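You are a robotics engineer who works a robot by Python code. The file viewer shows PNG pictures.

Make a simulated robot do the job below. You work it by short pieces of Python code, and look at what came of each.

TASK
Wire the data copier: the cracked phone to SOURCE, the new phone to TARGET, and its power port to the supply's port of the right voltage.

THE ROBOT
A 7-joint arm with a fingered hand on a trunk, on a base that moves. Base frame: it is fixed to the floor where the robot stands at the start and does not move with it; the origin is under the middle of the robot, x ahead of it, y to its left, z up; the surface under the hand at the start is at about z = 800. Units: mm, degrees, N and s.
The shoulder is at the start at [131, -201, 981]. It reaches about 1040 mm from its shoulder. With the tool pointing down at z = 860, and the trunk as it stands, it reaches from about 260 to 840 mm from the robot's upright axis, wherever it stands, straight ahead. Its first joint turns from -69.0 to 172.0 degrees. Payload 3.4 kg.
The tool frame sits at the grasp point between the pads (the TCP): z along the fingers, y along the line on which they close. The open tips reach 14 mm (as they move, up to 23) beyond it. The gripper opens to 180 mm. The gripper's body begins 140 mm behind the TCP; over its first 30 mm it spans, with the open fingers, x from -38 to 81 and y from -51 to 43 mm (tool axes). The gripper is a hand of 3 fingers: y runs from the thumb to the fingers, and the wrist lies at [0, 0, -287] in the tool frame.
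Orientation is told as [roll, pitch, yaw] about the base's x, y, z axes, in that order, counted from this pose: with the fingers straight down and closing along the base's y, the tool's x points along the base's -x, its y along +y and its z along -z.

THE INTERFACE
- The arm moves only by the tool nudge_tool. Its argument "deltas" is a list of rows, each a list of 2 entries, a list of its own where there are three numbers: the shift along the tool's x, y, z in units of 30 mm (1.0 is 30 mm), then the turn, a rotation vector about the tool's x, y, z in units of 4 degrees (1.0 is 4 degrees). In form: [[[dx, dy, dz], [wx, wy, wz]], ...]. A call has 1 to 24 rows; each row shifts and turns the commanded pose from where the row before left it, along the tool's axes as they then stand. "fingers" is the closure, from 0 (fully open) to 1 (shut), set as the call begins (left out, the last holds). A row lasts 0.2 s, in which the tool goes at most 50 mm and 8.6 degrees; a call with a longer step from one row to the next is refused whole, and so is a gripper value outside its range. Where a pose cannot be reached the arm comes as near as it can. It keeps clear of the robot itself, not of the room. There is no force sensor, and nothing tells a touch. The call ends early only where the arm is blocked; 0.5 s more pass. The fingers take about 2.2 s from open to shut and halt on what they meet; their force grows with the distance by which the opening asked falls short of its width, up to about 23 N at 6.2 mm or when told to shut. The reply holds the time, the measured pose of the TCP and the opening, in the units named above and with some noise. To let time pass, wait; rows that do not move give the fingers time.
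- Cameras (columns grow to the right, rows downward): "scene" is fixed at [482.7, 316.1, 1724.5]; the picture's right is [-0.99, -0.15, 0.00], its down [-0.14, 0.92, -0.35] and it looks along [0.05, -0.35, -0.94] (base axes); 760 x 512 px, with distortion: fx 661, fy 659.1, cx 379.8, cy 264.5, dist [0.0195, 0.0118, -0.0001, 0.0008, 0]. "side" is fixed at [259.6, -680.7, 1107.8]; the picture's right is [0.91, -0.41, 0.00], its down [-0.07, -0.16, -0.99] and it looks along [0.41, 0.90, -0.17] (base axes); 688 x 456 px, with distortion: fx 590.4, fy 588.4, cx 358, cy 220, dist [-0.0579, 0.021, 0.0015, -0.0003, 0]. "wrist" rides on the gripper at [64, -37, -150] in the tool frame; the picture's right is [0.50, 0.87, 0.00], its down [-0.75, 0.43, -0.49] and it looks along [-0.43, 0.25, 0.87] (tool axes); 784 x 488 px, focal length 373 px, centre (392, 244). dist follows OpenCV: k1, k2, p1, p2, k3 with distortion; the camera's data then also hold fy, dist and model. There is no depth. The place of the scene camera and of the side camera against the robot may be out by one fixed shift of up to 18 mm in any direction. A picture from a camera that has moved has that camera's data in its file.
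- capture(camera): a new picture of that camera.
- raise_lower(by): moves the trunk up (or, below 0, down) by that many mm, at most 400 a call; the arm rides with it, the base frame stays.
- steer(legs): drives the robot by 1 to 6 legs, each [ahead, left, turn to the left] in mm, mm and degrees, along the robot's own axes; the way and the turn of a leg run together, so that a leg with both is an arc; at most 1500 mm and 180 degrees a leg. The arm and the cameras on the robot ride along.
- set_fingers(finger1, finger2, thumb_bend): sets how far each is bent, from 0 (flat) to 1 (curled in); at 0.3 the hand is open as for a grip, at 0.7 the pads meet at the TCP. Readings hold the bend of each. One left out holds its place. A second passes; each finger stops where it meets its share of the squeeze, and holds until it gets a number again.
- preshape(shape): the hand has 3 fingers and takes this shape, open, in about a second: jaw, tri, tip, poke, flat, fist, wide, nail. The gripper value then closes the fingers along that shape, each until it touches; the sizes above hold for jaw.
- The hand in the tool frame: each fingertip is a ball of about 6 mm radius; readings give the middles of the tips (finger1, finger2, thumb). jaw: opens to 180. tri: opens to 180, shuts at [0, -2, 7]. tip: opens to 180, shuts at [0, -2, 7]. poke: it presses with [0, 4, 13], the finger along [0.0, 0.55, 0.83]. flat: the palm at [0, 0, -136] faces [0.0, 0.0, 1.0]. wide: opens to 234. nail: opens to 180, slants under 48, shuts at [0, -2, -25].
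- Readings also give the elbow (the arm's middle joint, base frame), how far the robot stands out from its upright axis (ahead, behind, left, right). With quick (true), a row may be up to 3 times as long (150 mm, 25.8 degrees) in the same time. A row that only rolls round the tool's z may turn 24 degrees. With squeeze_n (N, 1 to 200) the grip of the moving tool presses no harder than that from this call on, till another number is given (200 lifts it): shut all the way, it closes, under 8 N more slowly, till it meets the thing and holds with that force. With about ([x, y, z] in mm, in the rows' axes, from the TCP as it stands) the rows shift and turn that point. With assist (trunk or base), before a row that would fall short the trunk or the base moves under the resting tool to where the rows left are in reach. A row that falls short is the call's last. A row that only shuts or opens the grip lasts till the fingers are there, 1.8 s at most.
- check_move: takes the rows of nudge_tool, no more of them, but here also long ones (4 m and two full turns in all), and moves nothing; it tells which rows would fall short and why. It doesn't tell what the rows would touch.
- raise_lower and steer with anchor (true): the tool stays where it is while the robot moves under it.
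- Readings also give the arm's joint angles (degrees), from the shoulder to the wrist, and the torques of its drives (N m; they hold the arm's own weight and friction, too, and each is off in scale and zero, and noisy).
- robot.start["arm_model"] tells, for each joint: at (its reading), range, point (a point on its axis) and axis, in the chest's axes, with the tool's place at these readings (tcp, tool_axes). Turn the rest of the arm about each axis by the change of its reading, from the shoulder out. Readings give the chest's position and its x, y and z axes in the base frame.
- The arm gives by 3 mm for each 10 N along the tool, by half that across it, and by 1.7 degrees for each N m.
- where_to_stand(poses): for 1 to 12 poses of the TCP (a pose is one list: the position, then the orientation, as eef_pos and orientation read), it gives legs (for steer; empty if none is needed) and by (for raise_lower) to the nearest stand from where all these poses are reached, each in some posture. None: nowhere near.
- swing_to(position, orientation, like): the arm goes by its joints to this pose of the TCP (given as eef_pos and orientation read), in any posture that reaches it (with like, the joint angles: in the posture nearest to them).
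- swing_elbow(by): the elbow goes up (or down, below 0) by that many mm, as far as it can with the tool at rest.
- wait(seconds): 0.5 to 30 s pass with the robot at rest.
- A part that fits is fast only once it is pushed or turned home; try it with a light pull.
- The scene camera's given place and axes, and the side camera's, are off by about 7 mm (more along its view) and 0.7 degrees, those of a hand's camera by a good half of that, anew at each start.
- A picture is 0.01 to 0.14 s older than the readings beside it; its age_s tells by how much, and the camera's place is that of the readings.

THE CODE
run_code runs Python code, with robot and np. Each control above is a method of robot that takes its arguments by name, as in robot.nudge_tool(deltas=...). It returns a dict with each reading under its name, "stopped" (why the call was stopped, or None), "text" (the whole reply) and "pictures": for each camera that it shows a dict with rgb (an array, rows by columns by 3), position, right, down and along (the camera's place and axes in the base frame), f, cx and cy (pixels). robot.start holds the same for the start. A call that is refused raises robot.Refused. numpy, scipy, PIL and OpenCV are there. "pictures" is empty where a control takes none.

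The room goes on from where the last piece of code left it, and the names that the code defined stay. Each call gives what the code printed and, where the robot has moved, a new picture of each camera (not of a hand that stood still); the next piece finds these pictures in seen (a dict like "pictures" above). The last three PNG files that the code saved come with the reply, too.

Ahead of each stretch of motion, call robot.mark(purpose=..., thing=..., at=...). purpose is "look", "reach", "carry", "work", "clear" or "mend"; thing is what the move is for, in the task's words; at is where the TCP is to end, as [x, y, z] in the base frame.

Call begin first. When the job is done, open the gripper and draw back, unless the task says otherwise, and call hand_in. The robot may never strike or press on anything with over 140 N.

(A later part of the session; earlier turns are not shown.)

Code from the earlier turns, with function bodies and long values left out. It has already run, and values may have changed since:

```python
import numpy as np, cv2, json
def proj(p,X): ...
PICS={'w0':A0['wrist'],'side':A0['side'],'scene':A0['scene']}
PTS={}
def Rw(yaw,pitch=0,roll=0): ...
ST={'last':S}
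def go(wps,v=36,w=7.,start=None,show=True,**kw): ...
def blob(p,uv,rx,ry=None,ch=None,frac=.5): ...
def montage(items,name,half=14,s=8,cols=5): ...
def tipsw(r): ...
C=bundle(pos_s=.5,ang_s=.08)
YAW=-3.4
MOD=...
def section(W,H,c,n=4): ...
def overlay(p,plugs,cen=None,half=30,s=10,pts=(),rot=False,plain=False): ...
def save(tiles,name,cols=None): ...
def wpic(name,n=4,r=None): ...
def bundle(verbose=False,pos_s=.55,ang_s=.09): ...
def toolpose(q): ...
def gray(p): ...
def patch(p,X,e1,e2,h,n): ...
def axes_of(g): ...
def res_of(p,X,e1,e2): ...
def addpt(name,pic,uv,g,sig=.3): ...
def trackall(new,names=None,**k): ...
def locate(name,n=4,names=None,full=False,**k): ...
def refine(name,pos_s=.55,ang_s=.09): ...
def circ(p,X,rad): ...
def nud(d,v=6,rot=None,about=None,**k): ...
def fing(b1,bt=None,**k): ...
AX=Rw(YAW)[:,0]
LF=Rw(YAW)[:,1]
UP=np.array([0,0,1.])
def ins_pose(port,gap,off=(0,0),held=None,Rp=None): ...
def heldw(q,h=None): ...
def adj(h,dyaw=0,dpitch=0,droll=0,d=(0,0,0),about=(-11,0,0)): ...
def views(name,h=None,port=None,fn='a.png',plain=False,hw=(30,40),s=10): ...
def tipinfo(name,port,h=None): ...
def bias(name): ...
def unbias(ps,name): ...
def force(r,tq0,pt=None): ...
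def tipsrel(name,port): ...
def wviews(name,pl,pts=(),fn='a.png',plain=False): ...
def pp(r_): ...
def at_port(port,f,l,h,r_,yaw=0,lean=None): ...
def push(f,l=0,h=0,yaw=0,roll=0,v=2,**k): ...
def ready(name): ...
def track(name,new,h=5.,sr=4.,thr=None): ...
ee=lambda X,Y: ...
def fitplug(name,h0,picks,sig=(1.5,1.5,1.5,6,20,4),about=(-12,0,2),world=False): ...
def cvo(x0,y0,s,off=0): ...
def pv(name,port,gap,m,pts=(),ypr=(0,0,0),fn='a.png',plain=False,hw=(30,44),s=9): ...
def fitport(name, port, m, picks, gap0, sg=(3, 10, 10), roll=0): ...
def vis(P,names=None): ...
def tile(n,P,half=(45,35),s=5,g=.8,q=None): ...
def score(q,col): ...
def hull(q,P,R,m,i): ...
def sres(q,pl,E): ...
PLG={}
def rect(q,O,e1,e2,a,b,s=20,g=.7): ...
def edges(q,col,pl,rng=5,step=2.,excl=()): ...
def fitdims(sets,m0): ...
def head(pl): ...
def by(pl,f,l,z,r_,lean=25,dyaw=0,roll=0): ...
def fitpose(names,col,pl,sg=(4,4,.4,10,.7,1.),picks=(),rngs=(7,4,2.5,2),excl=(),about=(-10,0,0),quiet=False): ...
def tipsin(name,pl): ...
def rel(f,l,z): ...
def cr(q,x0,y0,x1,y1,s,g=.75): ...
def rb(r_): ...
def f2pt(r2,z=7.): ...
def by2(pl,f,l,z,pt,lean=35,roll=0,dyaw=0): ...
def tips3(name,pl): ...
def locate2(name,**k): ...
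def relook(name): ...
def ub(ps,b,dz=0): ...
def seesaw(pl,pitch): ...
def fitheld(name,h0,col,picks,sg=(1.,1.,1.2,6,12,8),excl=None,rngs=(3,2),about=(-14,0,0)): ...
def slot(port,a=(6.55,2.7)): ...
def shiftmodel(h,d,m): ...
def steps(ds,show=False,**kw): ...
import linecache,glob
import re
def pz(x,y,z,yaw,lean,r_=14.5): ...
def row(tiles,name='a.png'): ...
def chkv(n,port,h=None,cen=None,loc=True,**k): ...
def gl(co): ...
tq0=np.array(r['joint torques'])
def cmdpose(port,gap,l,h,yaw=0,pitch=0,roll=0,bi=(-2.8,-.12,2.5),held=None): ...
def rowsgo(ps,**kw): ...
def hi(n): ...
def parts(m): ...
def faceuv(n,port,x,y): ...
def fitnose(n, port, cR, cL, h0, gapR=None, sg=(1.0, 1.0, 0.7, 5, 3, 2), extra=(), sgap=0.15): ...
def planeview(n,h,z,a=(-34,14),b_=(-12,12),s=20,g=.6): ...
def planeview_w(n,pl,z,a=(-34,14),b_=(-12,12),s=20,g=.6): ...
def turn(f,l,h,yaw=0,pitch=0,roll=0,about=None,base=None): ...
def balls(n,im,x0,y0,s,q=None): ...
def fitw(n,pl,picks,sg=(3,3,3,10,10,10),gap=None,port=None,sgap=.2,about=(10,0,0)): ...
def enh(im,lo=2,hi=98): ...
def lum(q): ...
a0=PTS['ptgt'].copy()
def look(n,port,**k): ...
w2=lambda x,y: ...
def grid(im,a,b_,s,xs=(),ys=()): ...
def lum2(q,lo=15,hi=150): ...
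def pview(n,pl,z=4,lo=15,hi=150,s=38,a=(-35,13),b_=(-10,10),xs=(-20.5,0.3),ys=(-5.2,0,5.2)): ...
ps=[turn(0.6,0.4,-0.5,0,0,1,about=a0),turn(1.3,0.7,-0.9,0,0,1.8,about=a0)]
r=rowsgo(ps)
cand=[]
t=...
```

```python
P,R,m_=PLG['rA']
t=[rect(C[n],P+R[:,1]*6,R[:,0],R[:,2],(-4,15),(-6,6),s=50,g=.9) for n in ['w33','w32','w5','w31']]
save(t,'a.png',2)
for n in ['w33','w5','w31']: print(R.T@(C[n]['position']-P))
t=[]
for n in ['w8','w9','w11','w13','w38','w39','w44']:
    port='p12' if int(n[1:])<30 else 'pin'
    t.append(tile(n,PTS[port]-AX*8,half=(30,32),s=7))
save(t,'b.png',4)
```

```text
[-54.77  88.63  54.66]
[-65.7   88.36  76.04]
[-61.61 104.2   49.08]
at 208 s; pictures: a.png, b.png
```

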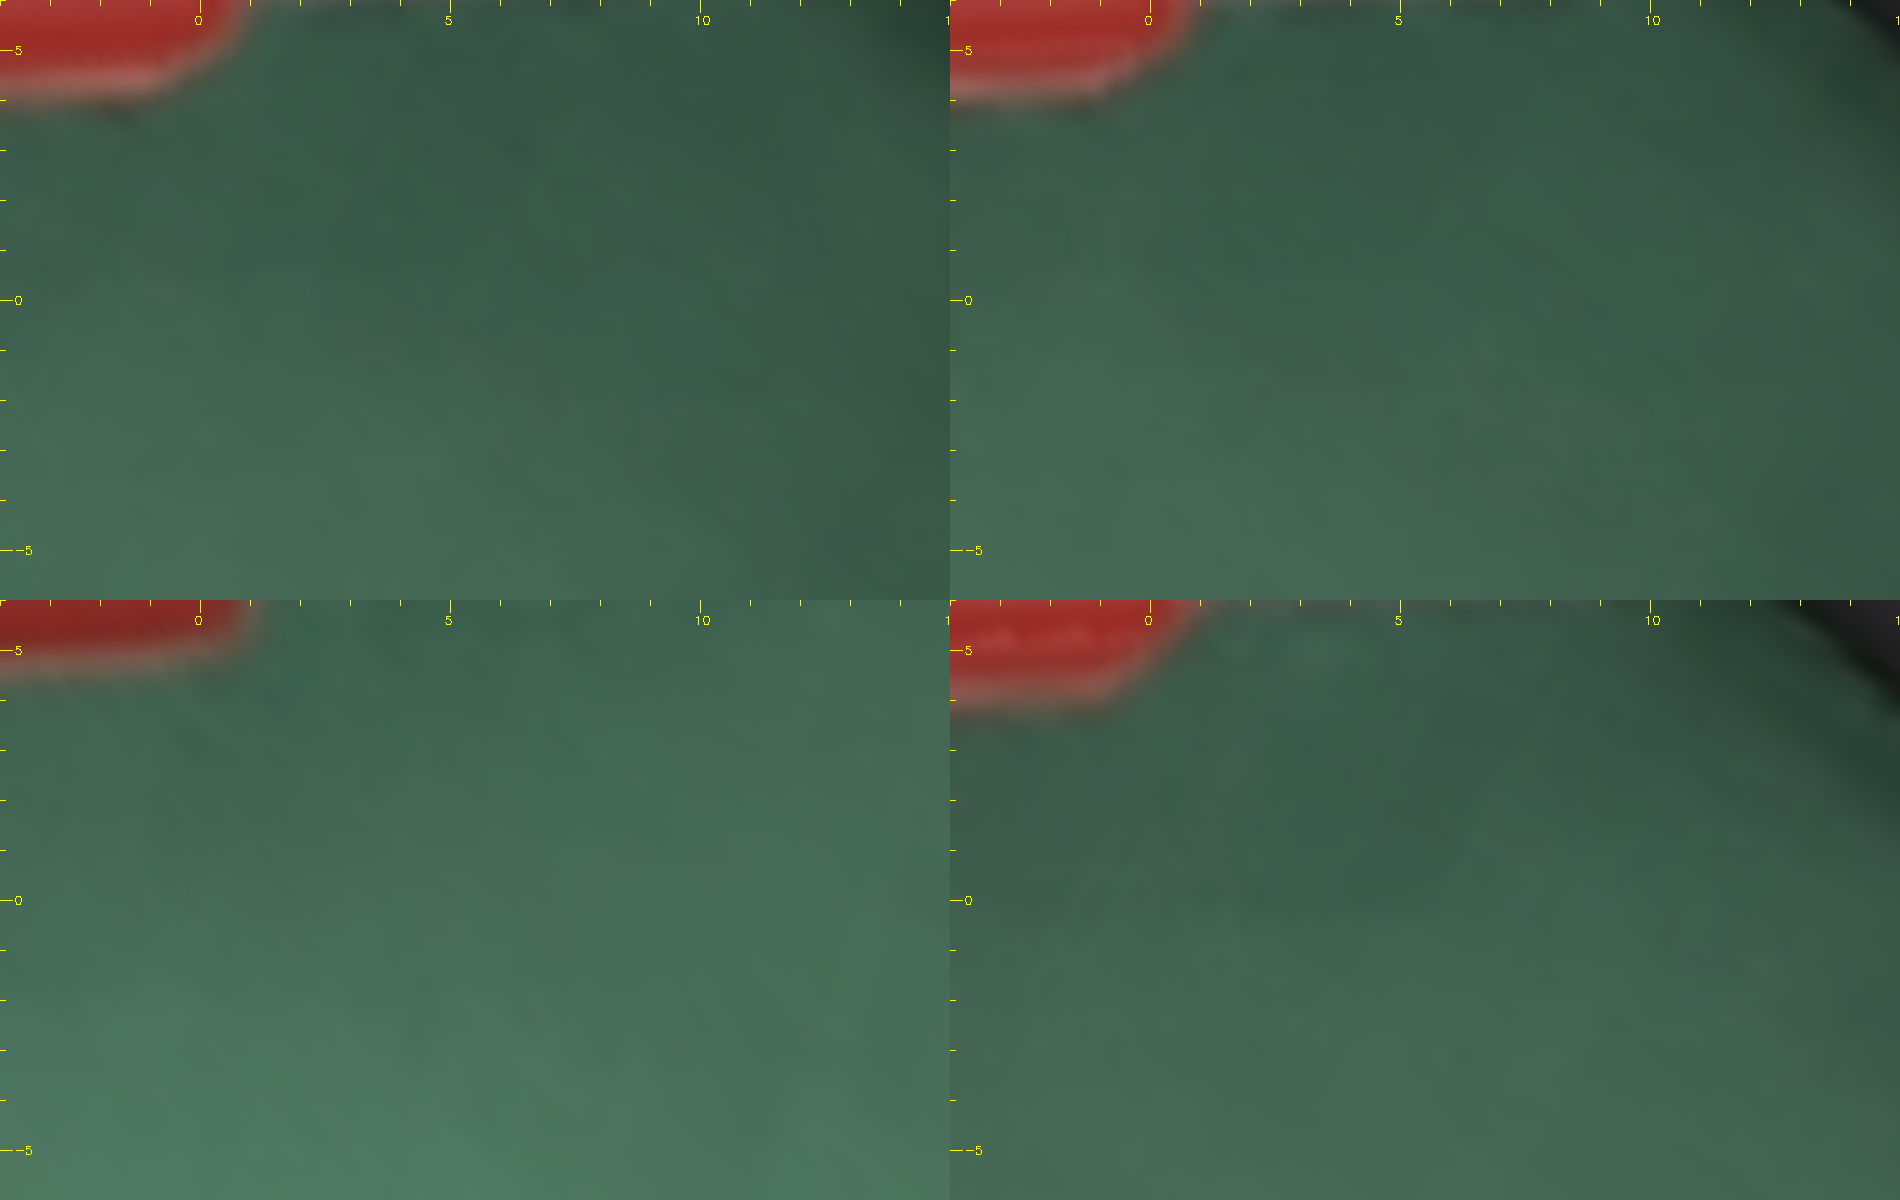

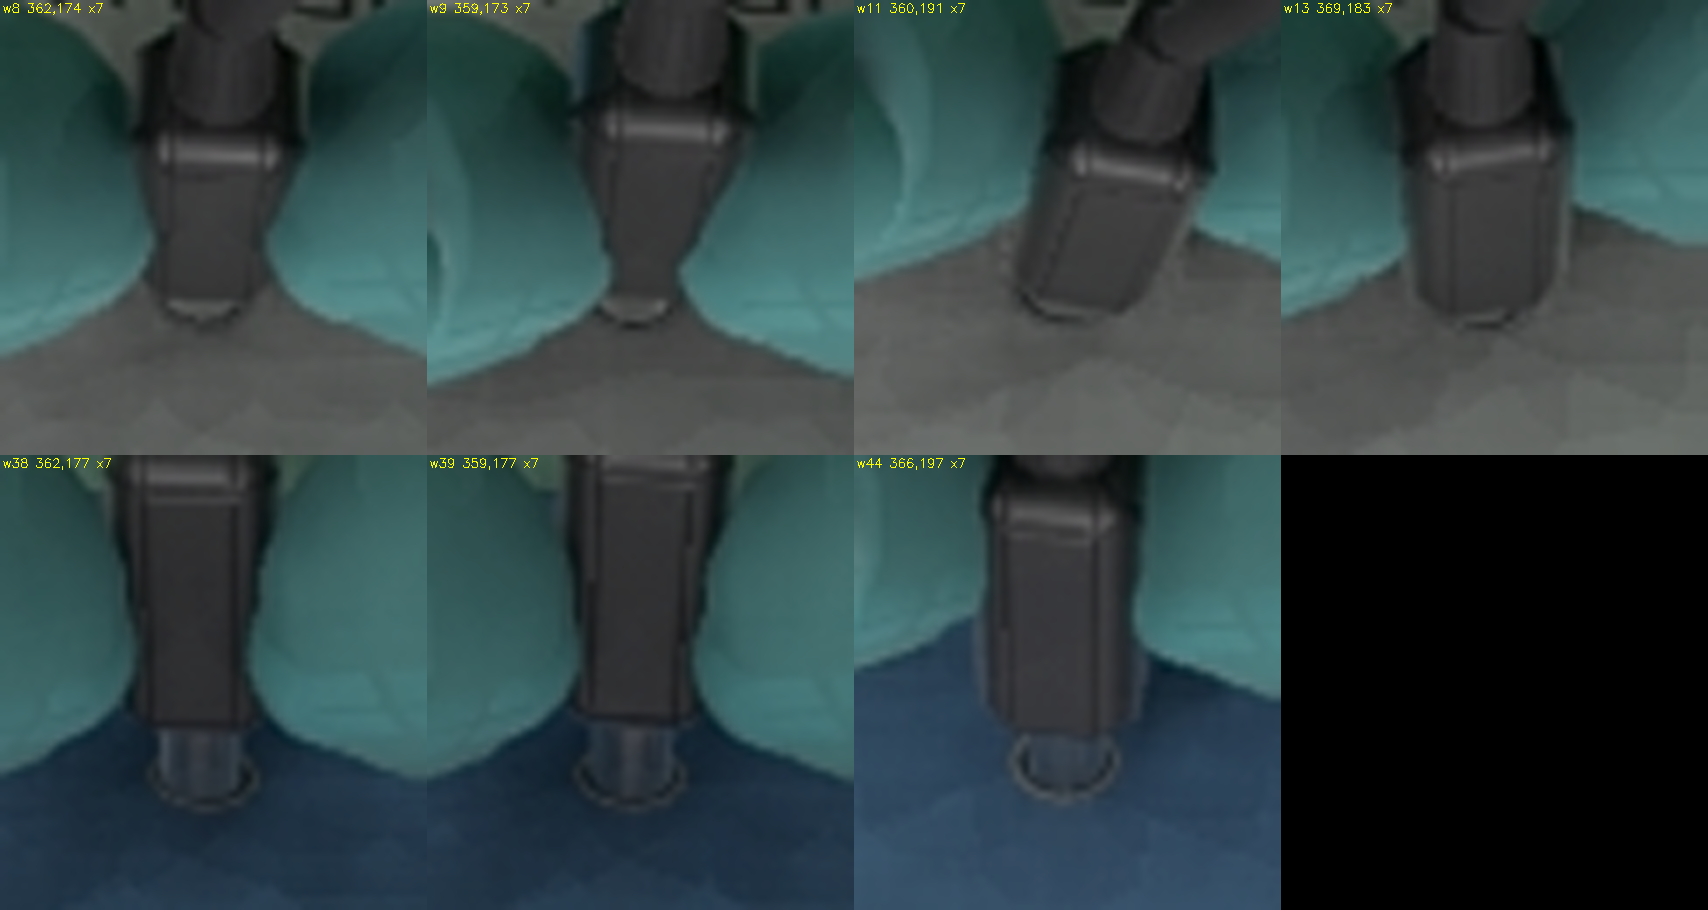

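```python
t=[rect(C[n],P+R[:,1]*6,R[:,0],R[:,2],(-4,15),(2.5,14.5),s=50,g=.9) for n in ['w33','w32','w5','w31']]
save(t,'a.png',2)
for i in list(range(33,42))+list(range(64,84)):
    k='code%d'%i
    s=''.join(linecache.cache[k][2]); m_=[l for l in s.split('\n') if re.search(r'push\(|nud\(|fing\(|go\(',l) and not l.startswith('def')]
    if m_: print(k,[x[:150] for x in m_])
```

```text
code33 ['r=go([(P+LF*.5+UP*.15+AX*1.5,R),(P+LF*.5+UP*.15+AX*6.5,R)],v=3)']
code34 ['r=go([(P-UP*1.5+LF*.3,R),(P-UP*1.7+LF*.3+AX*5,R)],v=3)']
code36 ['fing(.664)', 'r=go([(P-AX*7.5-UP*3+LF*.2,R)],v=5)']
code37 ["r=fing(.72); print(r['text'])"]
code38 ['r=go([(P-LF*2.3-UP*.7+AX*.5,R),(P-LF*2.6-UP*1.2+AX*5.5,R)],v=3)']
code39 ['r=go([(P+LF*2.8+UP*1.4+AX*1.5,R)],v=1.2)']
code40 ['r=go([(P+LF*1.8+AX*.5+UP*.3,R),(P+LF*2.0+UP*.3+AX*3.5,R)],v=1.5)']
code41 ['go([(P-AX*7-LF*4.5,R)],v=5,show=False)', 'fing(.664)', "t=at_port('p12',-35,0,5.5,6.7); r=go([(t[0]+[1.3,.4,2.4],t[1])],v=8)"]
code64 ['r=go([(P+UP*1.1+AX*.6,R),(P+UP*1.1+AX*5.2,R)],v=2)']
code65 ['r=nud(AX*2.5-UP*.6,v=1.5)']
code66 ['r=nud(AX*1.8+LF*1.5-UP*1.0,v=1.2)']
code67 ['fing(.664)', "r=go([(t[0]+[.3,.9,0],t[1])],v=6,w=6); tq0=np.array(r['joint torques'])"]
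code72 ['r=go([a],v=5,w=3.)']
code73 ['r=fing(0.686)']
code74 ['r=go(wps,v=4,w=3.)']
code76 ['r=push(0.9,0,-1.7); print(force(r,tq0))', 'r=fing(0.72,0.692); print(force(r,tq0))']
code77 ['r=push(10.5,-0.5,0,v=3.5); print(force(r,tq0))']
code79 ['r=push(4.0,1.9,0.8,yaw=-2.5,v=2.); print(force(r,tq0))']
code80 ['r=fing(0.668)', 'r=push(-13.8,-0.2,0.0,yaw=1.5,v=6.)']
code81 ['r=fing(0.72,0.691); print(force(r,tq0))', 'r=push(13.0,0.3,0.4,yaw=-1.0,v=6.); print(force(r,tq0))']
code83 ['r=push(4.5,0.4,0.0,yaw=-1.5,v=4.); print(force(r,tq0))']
at 208 s; pictures: a.png
```

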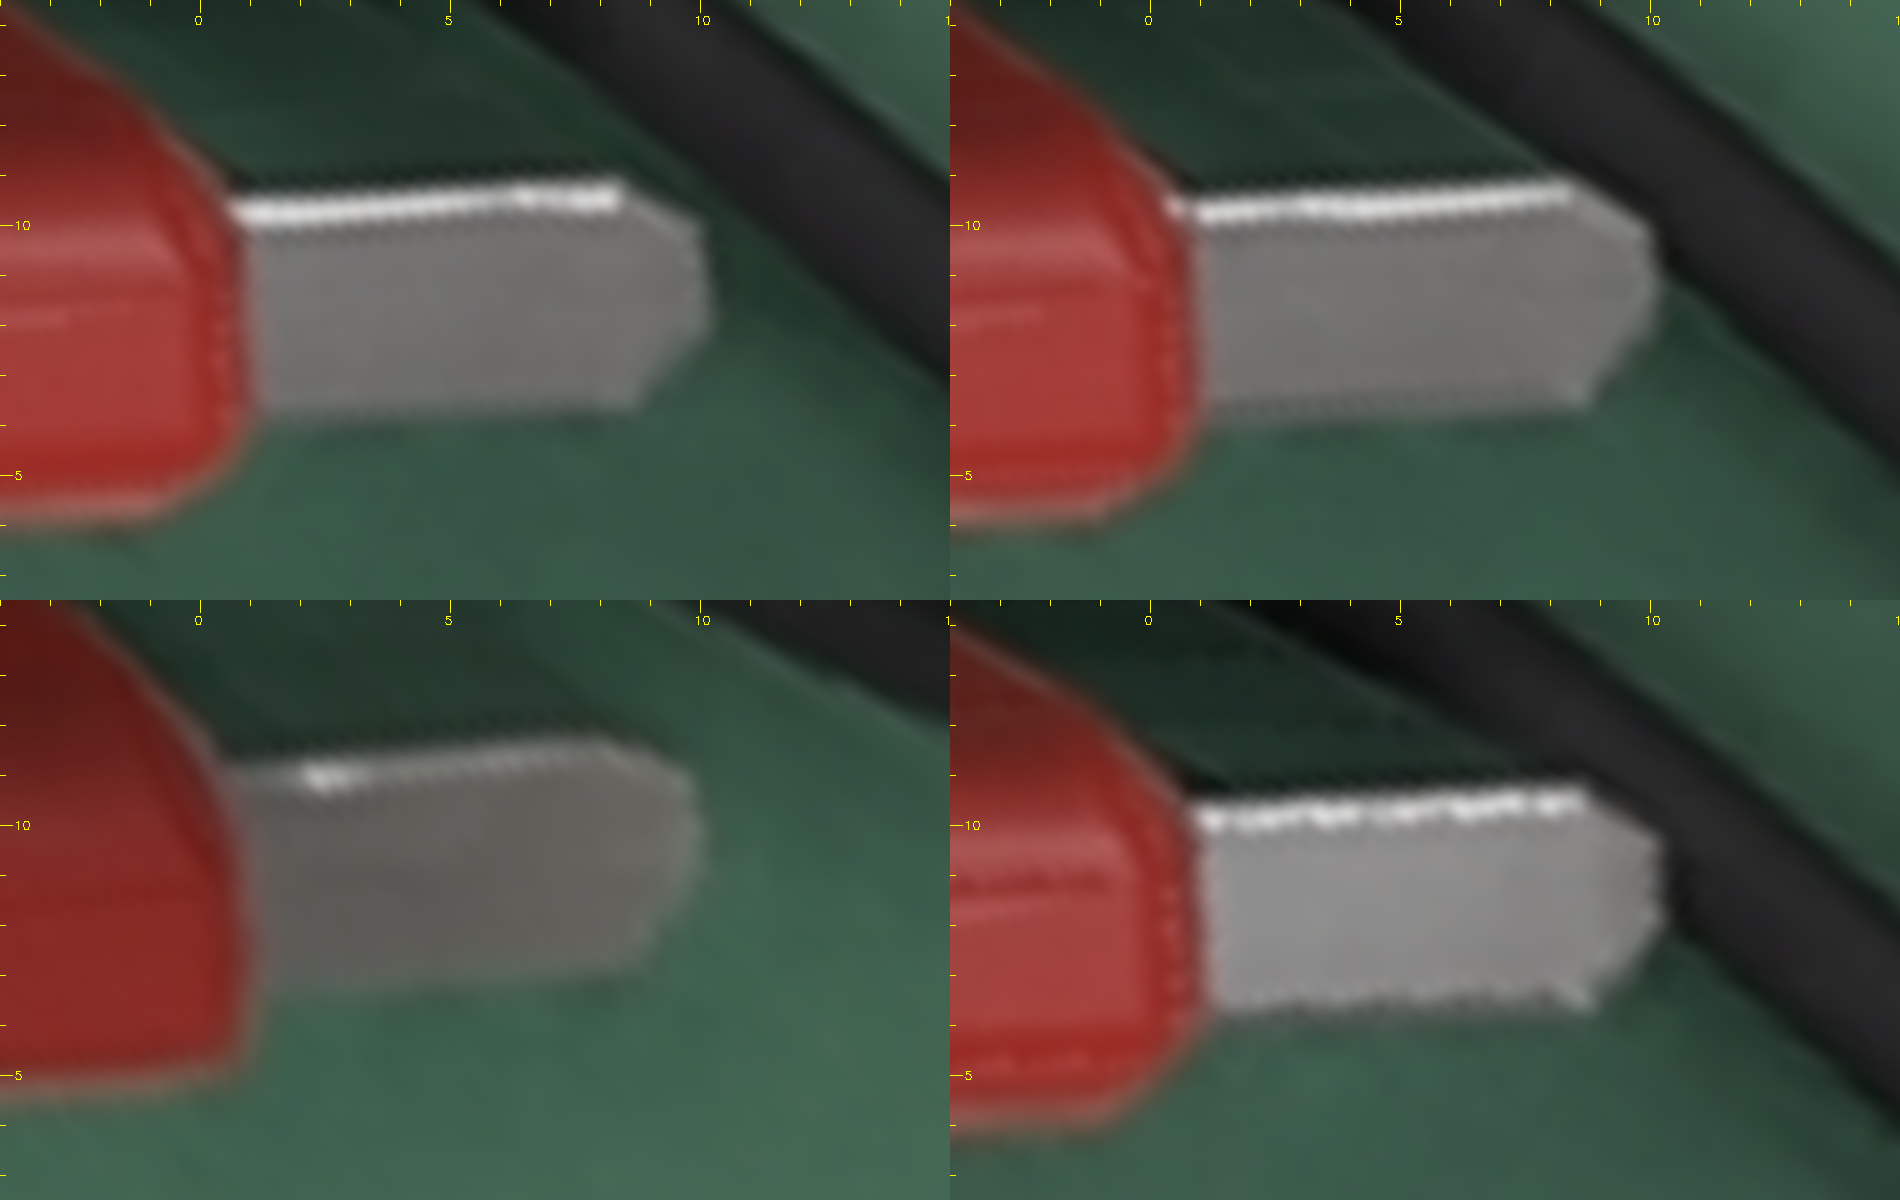

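```python
r=steps([(0.7,0.7,0.3),(1.5,1.4,0.6)]); print(force(r,tq0),r['bend'],r['fingertips'])
r=robot.set_fingers(finger1=0.725); ST['last']=r; print(force(r,tq0),r['bend'],r['fingertips'])
look('w104','ptgt')
```

```text
[2.34 0.45 0.5 ] [0.7, 0.0, 0.68] [[2.3, 7.5, 8.1], [-118.4, 68.9, -16.1], [-0.1, -11.3, 7.4]]
[ 2.46 -0.21 -0.25] [0.71, 0.0, 0.67] [[1.1, 6.1, 7.6], [-118.4, 68.9, -16.1], [-0.2, -12.2, 6.2]]
w104 [('psrc', 0.98, [-3.0, 0.4]), ('cV', 0.99, [0.1, 0.3]), ('c12', 0.99, [-0.1, 0.2]), ('cCE', 0.99, [-0.4, 0.3]), ('cER', 0.97, [-0.4, 0.4]), ('cCO', 0.98, [-1.9, 1.2]), ('cDA', 0.95, [-0.8, 0.6]), ('cET', 0.95, [-0.8, 0.4]), ('cAR', 0.89, [-1.1, 0.4])]
cost 97.1 n 9
w104 tool [684.59 201.07 847.04] minus cmd [-2.04  0.85  1.77] [ 0.32 -0.09 -0.03]
tips rel port [[-17.5, 8.1, -0.9], [-16.3, -10.1, 0.8]]
at 210 s; pictures: scene, wrist, side, a.png
```

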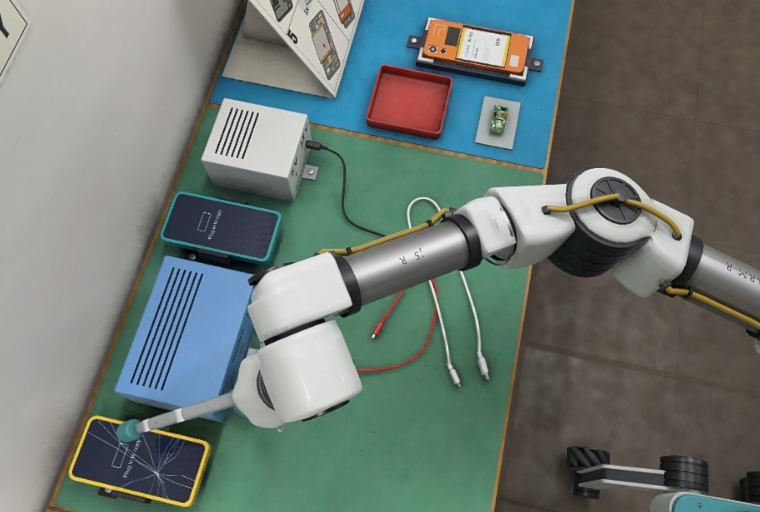

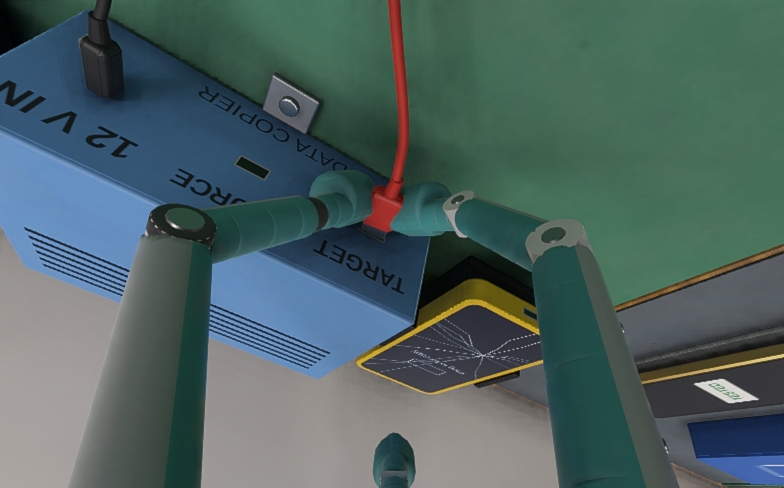

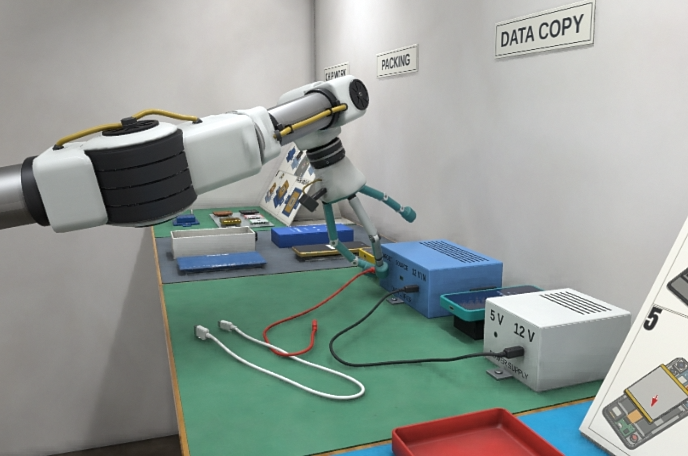

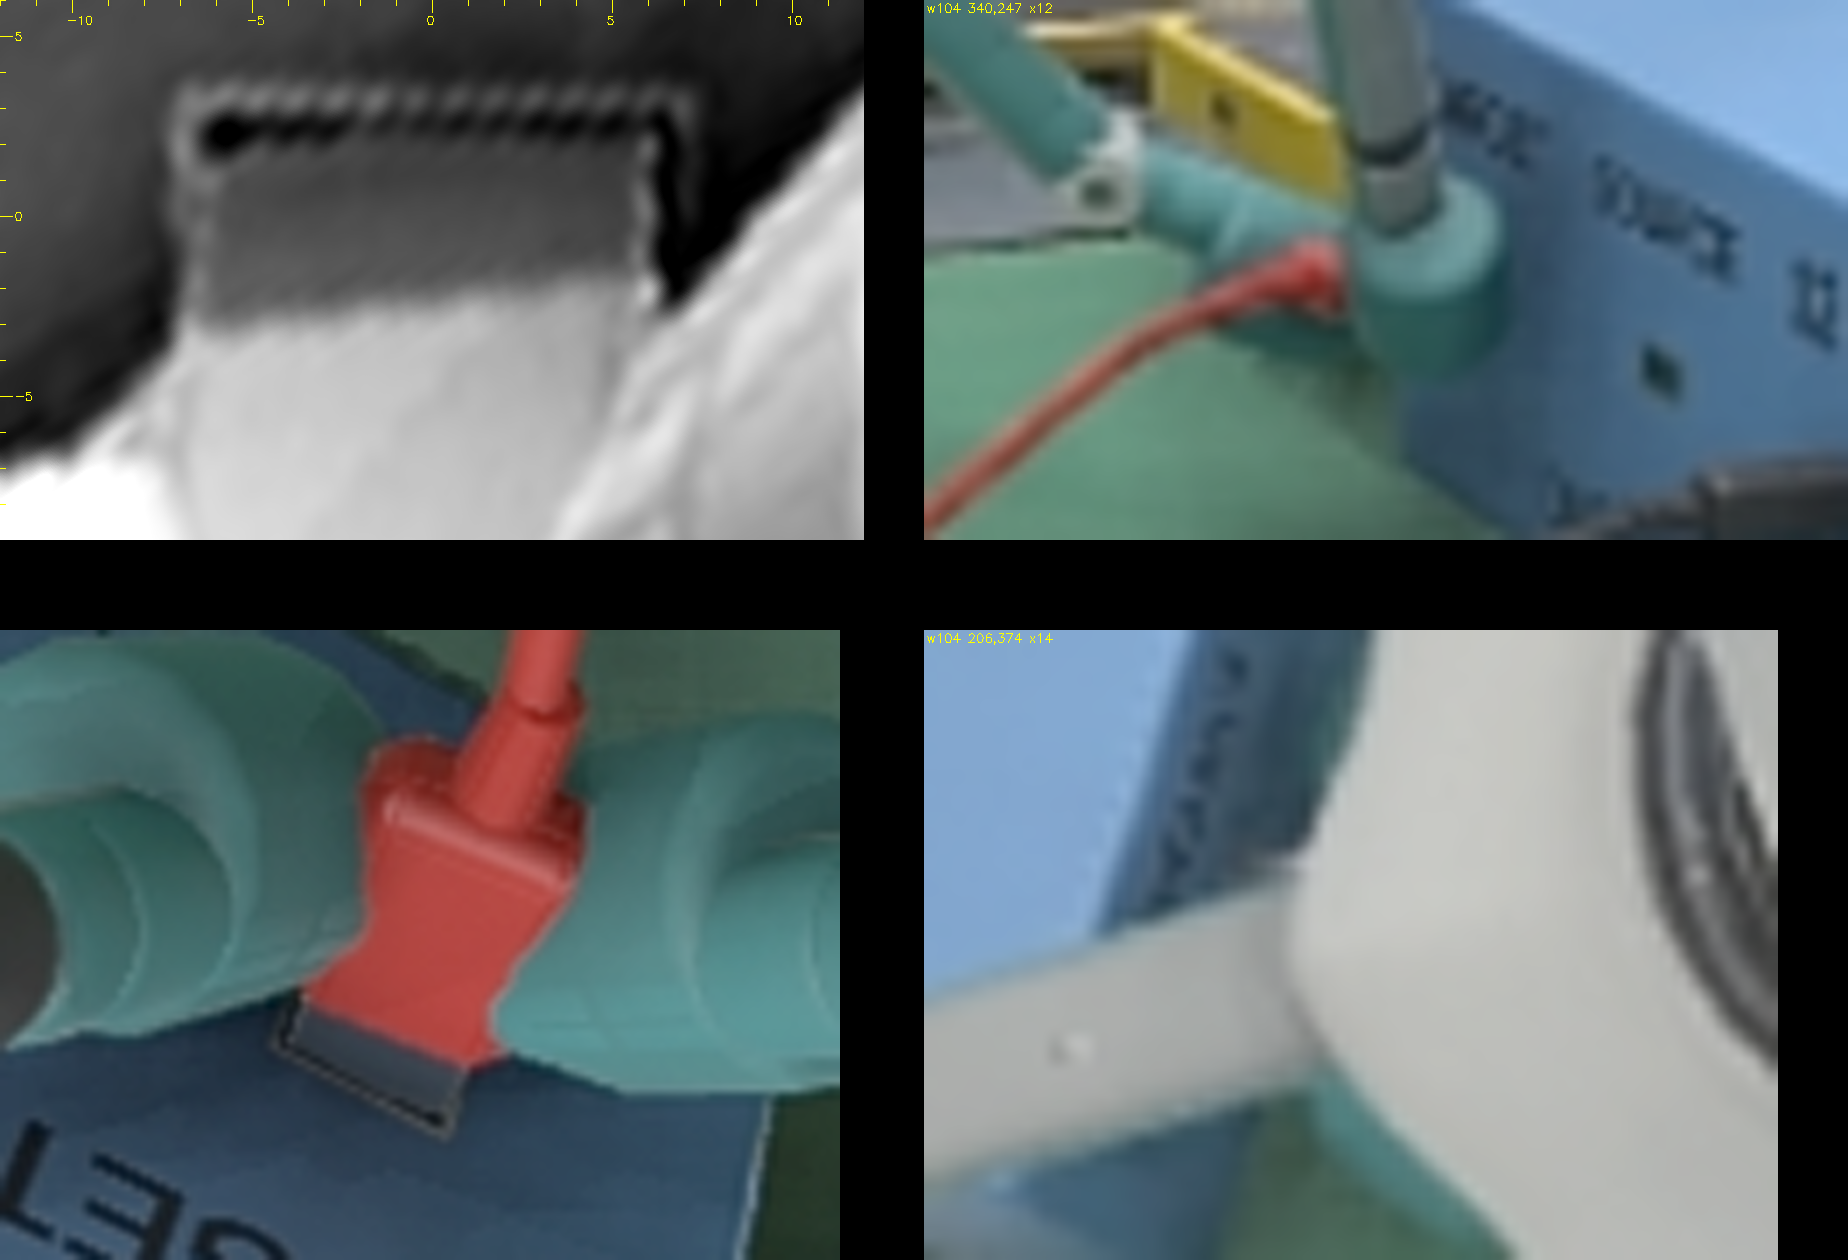

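```python
r=robot.wait(seconds=0.6); ST['last']=r
print(r['text'])
print(force(r,tq0))
look('w105','ptgt')
```

```text
clock: 210.9
eef_pos: [686.0, 200.2, 845.8]
orientation: [0.2, -24.6, -1.6]
grip_width: 3.4
shape: fingers
bend: [0.71, 0.0, 0.68]
fingertips: [[2.0, 2.9, 3.9], [-118.4, 68.9, -16.1], [-0.7, -13.8, 9.1]]
joint angles: [121.0, 21.1, -82.4, 56.1, -103.8, 83.6, 126.3]
joint torques: [28.24, -0.62, 7.79, -0.58, 0.34, -0.17, 0.02]
elbow: [294.0, -27.2, 1046.8]
trunk travel left (down, up): [-94.0, 448.0]
robot x, y, heading: [-201.9, 285.7, -0.1]
stands out: [1001.0, 272.0, 260.0, 390.0]
chest position: [-82.6, 282.0, 988.0]
chest axes: [[0.9254, 0.001, -0.3791], [0.0001, 1.0, 0.003], [0.3791, -0.0028, 0.9254]]
[-0.03 -0.18 -1.12]
w105 [('psrc', 0.98, [-2.1, -0.4]), ('cV', 1.0, [0.6, -0.3]), ('c12', 0.99, [0.5, -0.5]), ('cCE', 1.0, [0.4, -0.4]), ('cER', 0.95, [0.3, -0.5]), ('cCO', 0.98, [-1.0, 0.1]), ('cDA', 0.93, [0.3, -0.5]), ('cET', 0.95, [0.5, -0.3]), ('cAR', 0.91, [0.3, -0.3])]
cost 94.8 n 9
w105 tool [685.21 199.7  847.04] minus cmd [-1.41 -0.52  1.76] [ 0.2  -0.17 -0.21]
tips rel port [[-19.0, 3.5, 2.1], [-13.9, -13.0, -1.6]]
at 211 s; pictures: scene, wrist, side, a.png
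```

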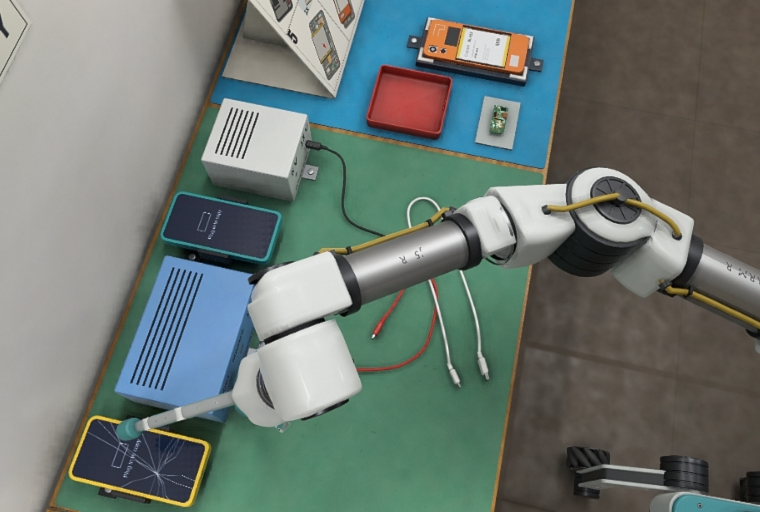

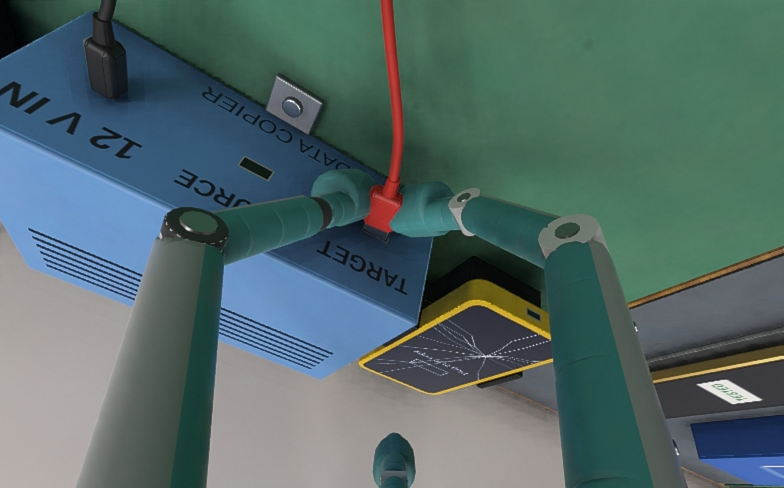

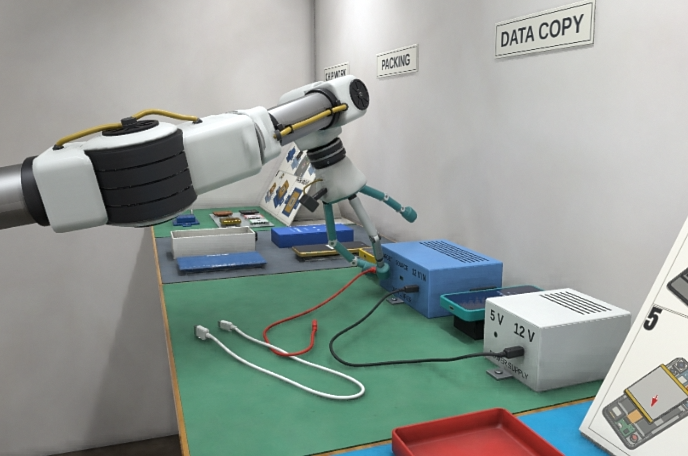

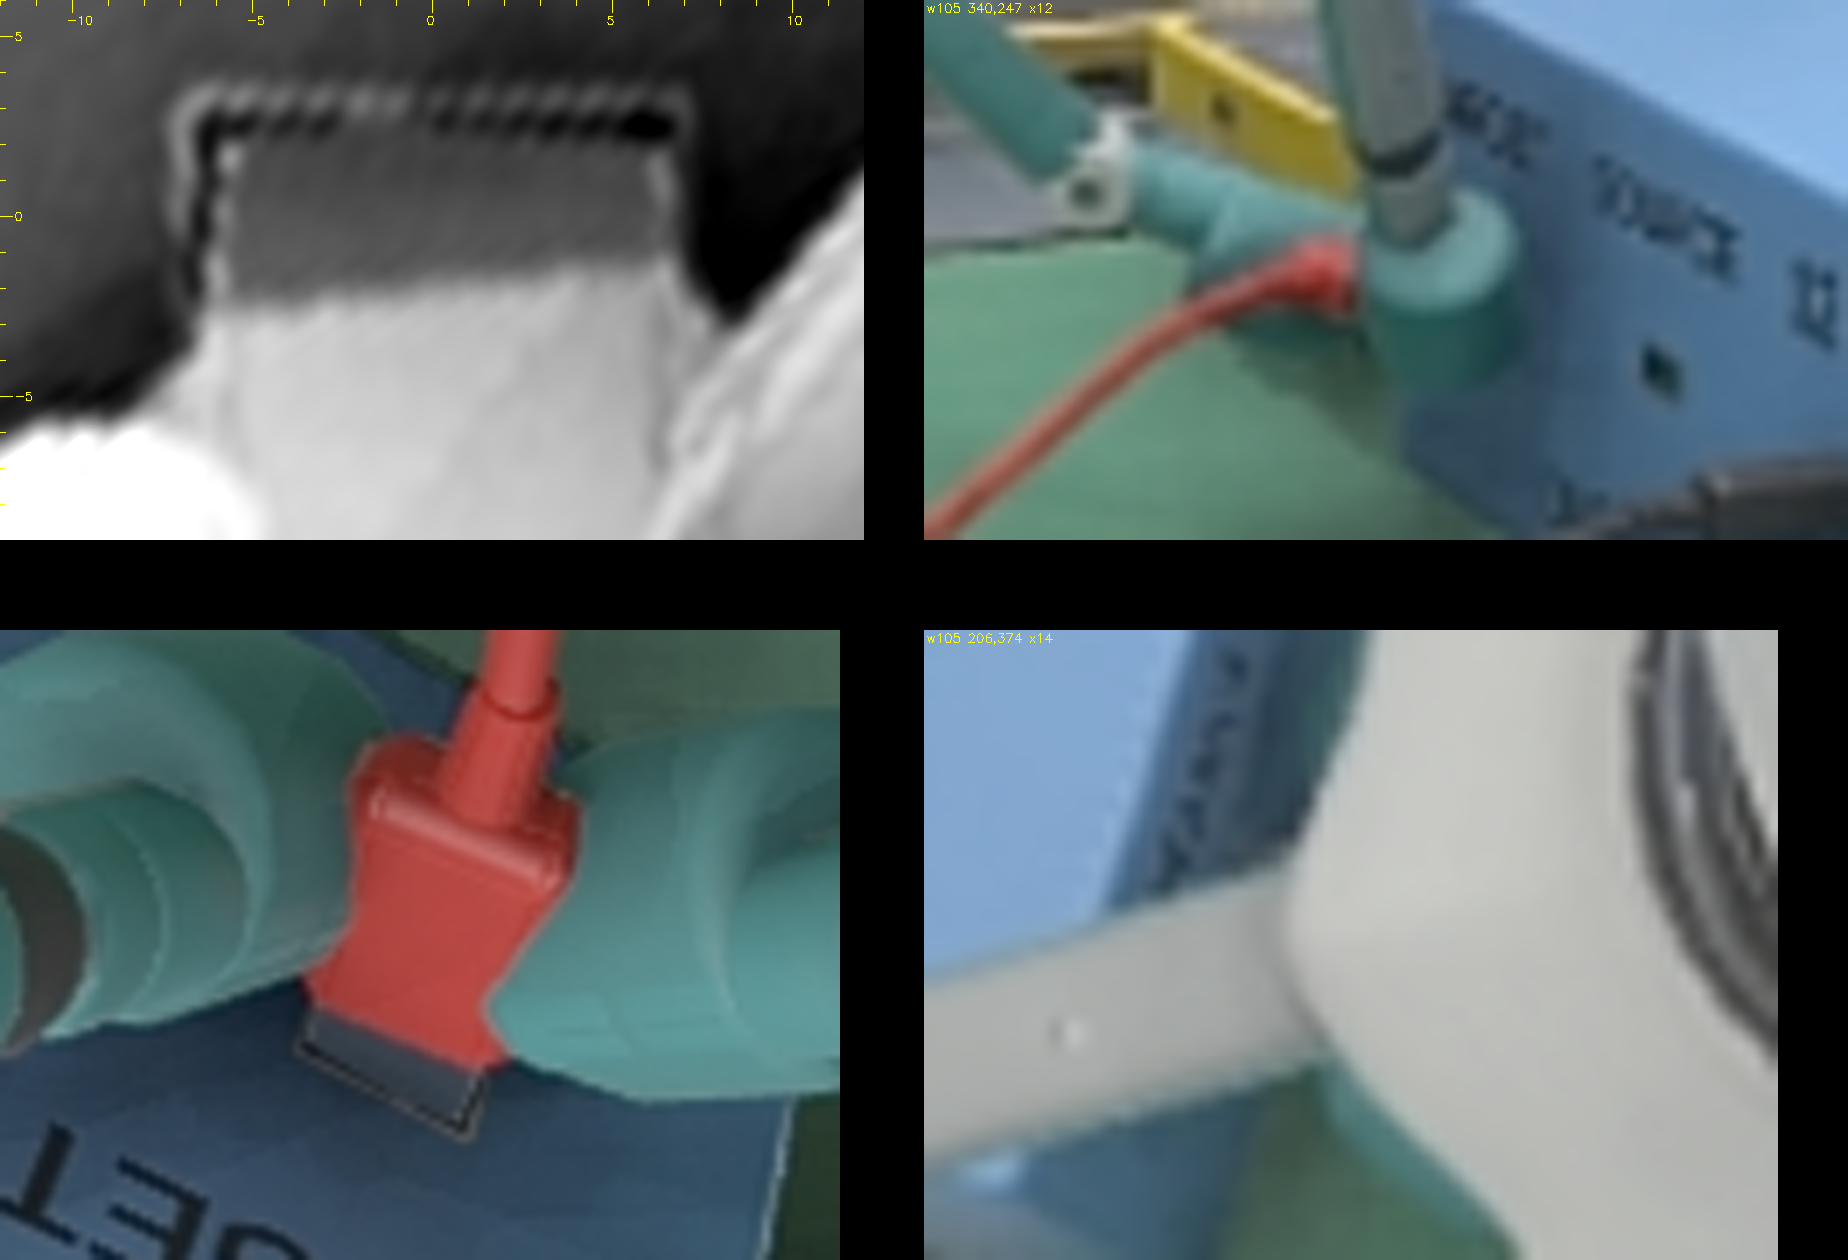

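```python
for n in ['w98','w99','w100','w101','w102','w103','w104','w105']:
    if n in C:
        print(n,end=' '); tipsrel(n,'ptgt'); P,R=toolpose(C[n]); print('   tool rel',((P-PTS['ptgt'])@Rw(YAW)).round(1),'cmd',((PICS[n]['cmd'][0]-PTS['ptgt'])@Rw(YAW)).round(1))
print(MOD['A'])
n='w105'; q=C[n]
print('cam rel',((q['position']-PTS['ptgt'])@Rw(YAW)).round(1))
m=MOD['A']
ims=[]
for yw,pt in ((0,0),(9,0),(13,0)):
    Rp=Rw(YAW+yw,pt,0); nose=PTS['ptgt']+AX*1.0
    pl=(nose-Rp[:,0]*9.0,Rp,dict(m,sl=9.0))
    ims.append(overlay(q,[pl],half=(32,42),s=10,cen=(384,210)))
row(ims)
```

```text
w98 tips rel port [[-20.4, 9.8, 1.8], [-20.8, -7.6, -0.4]]
   tool rel [-24.1   3.4   6.6] cmd [-21.7   4.1   3.9]
w99 tips rel port [[-19.2, 9.8, -0.5], [-19.5, -8.3, -0.9]]
   tool rel [-23.    3.3   5.1] cmd [-20.3   3.1   2.9]
w100 tips rel port [[-20.8, 7.8, -1.0], [-20.0, -11.1, -0.3]]
   tool rel [-23.5   0.5   5.7] cmd [-22.7   0.5   3.4]
w101 tips rel port [[-18.2, 8.1, -3.8], [-15.6, -10.1, -1.1]]
   tool rel [-19.1   1.5   4.9] cmd [-15.2   1.9   3.4]
w102 tips rel port [[-20.1, 6.8, -1.2], [-18.5, -11.7, 0.3]]
   tool rel [-22.   -0.3   6.7] cmd [-20.2  -0.8   5. ]
w103 tips rel port [[-20.2, 7.1, -2.2], [-17.7, -11.7, -0.6]]
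   tool rel [-21.3  -0.5   6.1] cmd [-18.9  -0.2   4.1]
w104 tips rel port [[-17.5, 8.1, -0.9], [-16.3, -10.1, 0.8]]
   tool rel [-19.5   1.9   6.5] cmd [-17.4   1.2   4.7]
w105 tips rel port [[-19.0, 3.5, 2.1], [-13.9, -13.0, -1.6]]
   tool rel [-18.8   0.6   6.5] cmd [-17.4   1.2   4.7]
{'L': 22.0, 'W': np.float64(16.037885181344116), 'H': np.float64(7.97552031736764), 'c': np.float64(3.4248196272005655), 'cr': np.float64(1.9582679873859428), 'ci': np.float64(1.797060358427428), 'sl': 10.0, 'sw': 12.0, 'sh': 4.5, 'round': False, 'box': True}
cam rel [-137.9  -39.7  115.4]
at 211 s; pictures: a.png
```

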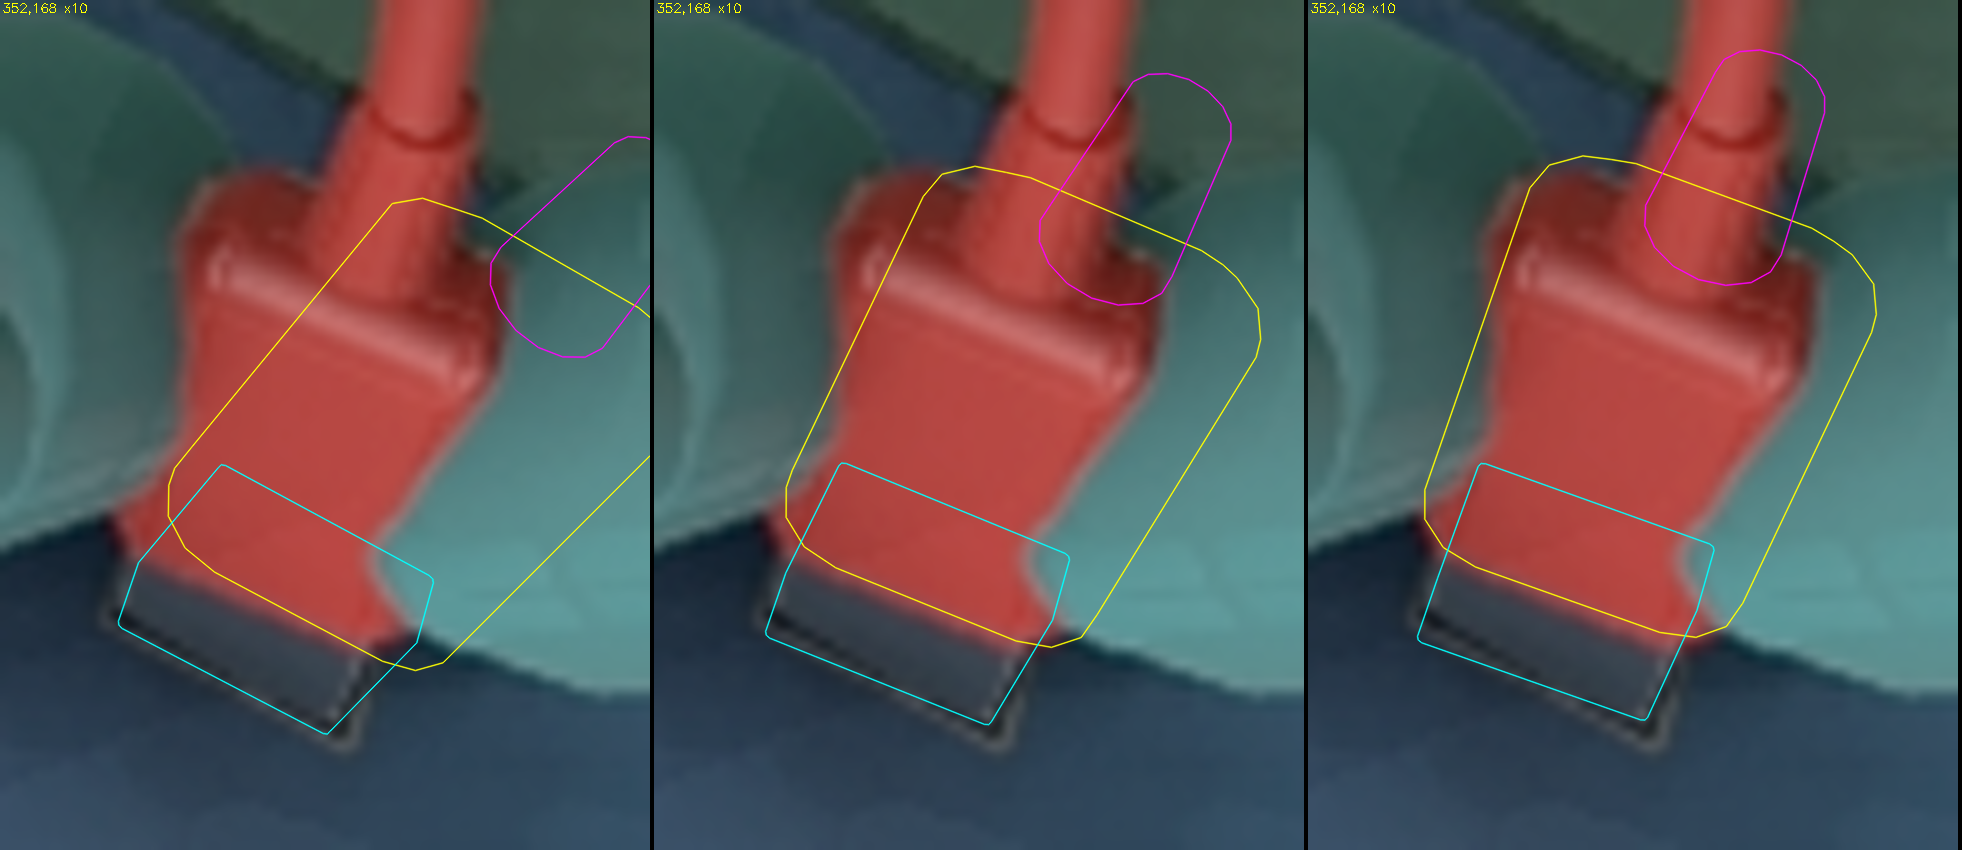

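```python
m=dict(MOD['A'],sl=9.0)
ims=[]
for n in ['w100','w101','w104','w105']:
    ims.append(cr(C[n],352,160,422,255,7))
row(ims)
```

```text
at 211 s; pictures: a.png
```

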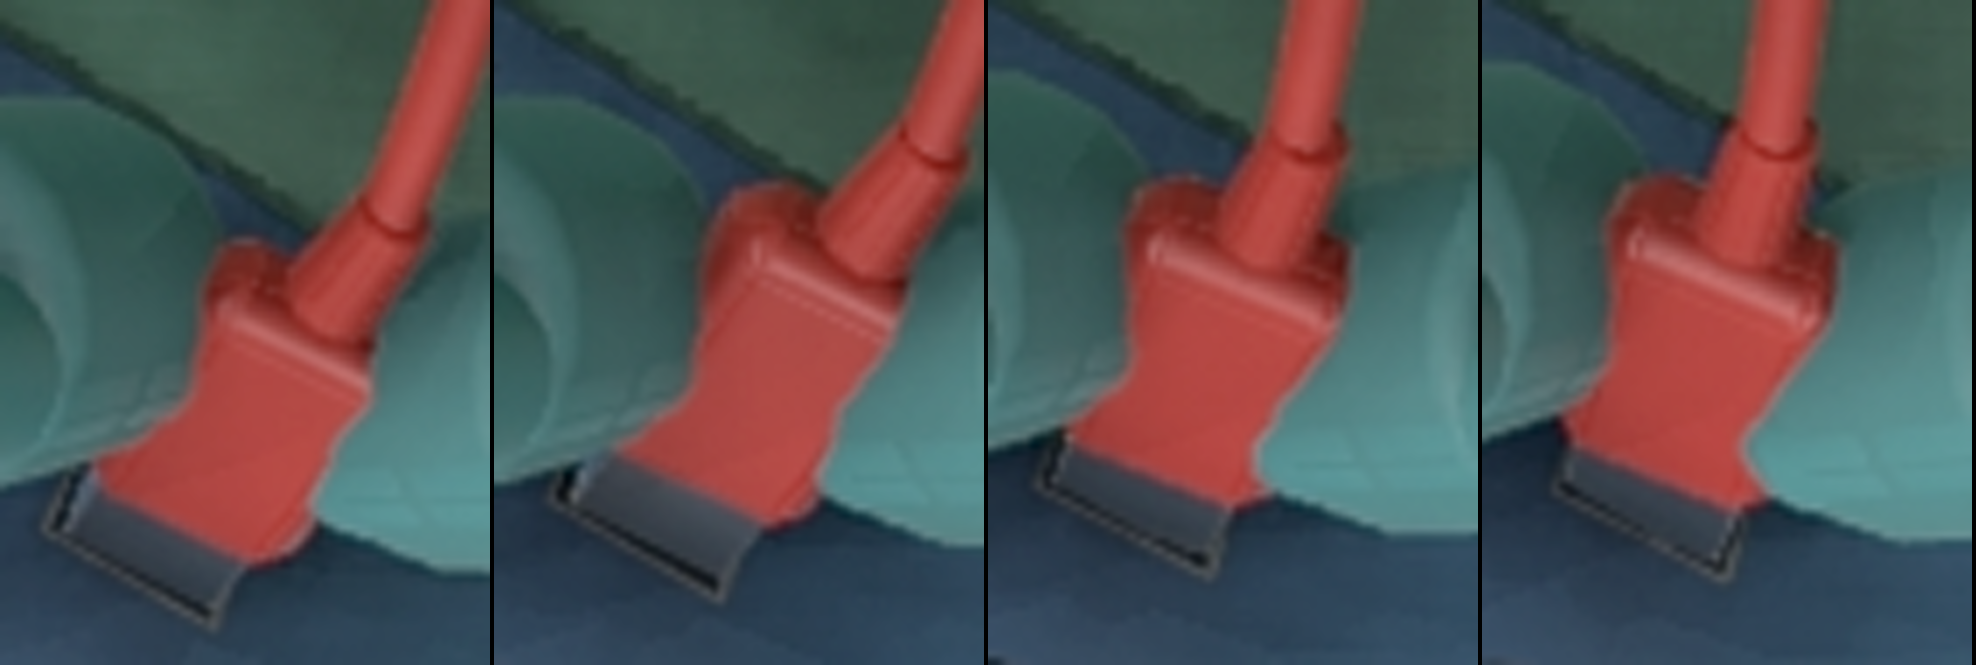

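```python
Rp=Rw(YAW+13,0,0); pl0=(PTS['ptgt']+AX*1.0-Rp[:,0]*9.0,Rp,m)
n='w105'
picks=[(n,(-21.3,-5.7,3.3),(373.6,194.5),.6),(n,(-21.3,5.7,3.3),(398.1,205.2),.6),(n,(-32,0,0),(394.5,178.1),1.)]
# nose on the slot axis
pl=fitw(n,pl0,picks+[(n,(8.0,0,0),tuple(proj(C[n],PTS['ptgt'])[0]),.3)],sg=(2,.4,.4,10,6,3),port='ptgt',about=(8,0,0))
row([overlay(C[n],[pl],half=(32,42),s=10,cen=(384,210))])
```

```text
nose [ 0.99  0.22 -0.08] ypr [15.2  4.1  4.6] sd [0.5 0.1 0.4 0.4 0.5 1.7] res [-0.1  0.6  0.7 -0.5 -0.4 -0.1 -0.3 -0.1]
at 211 s; pictures: a.png
```

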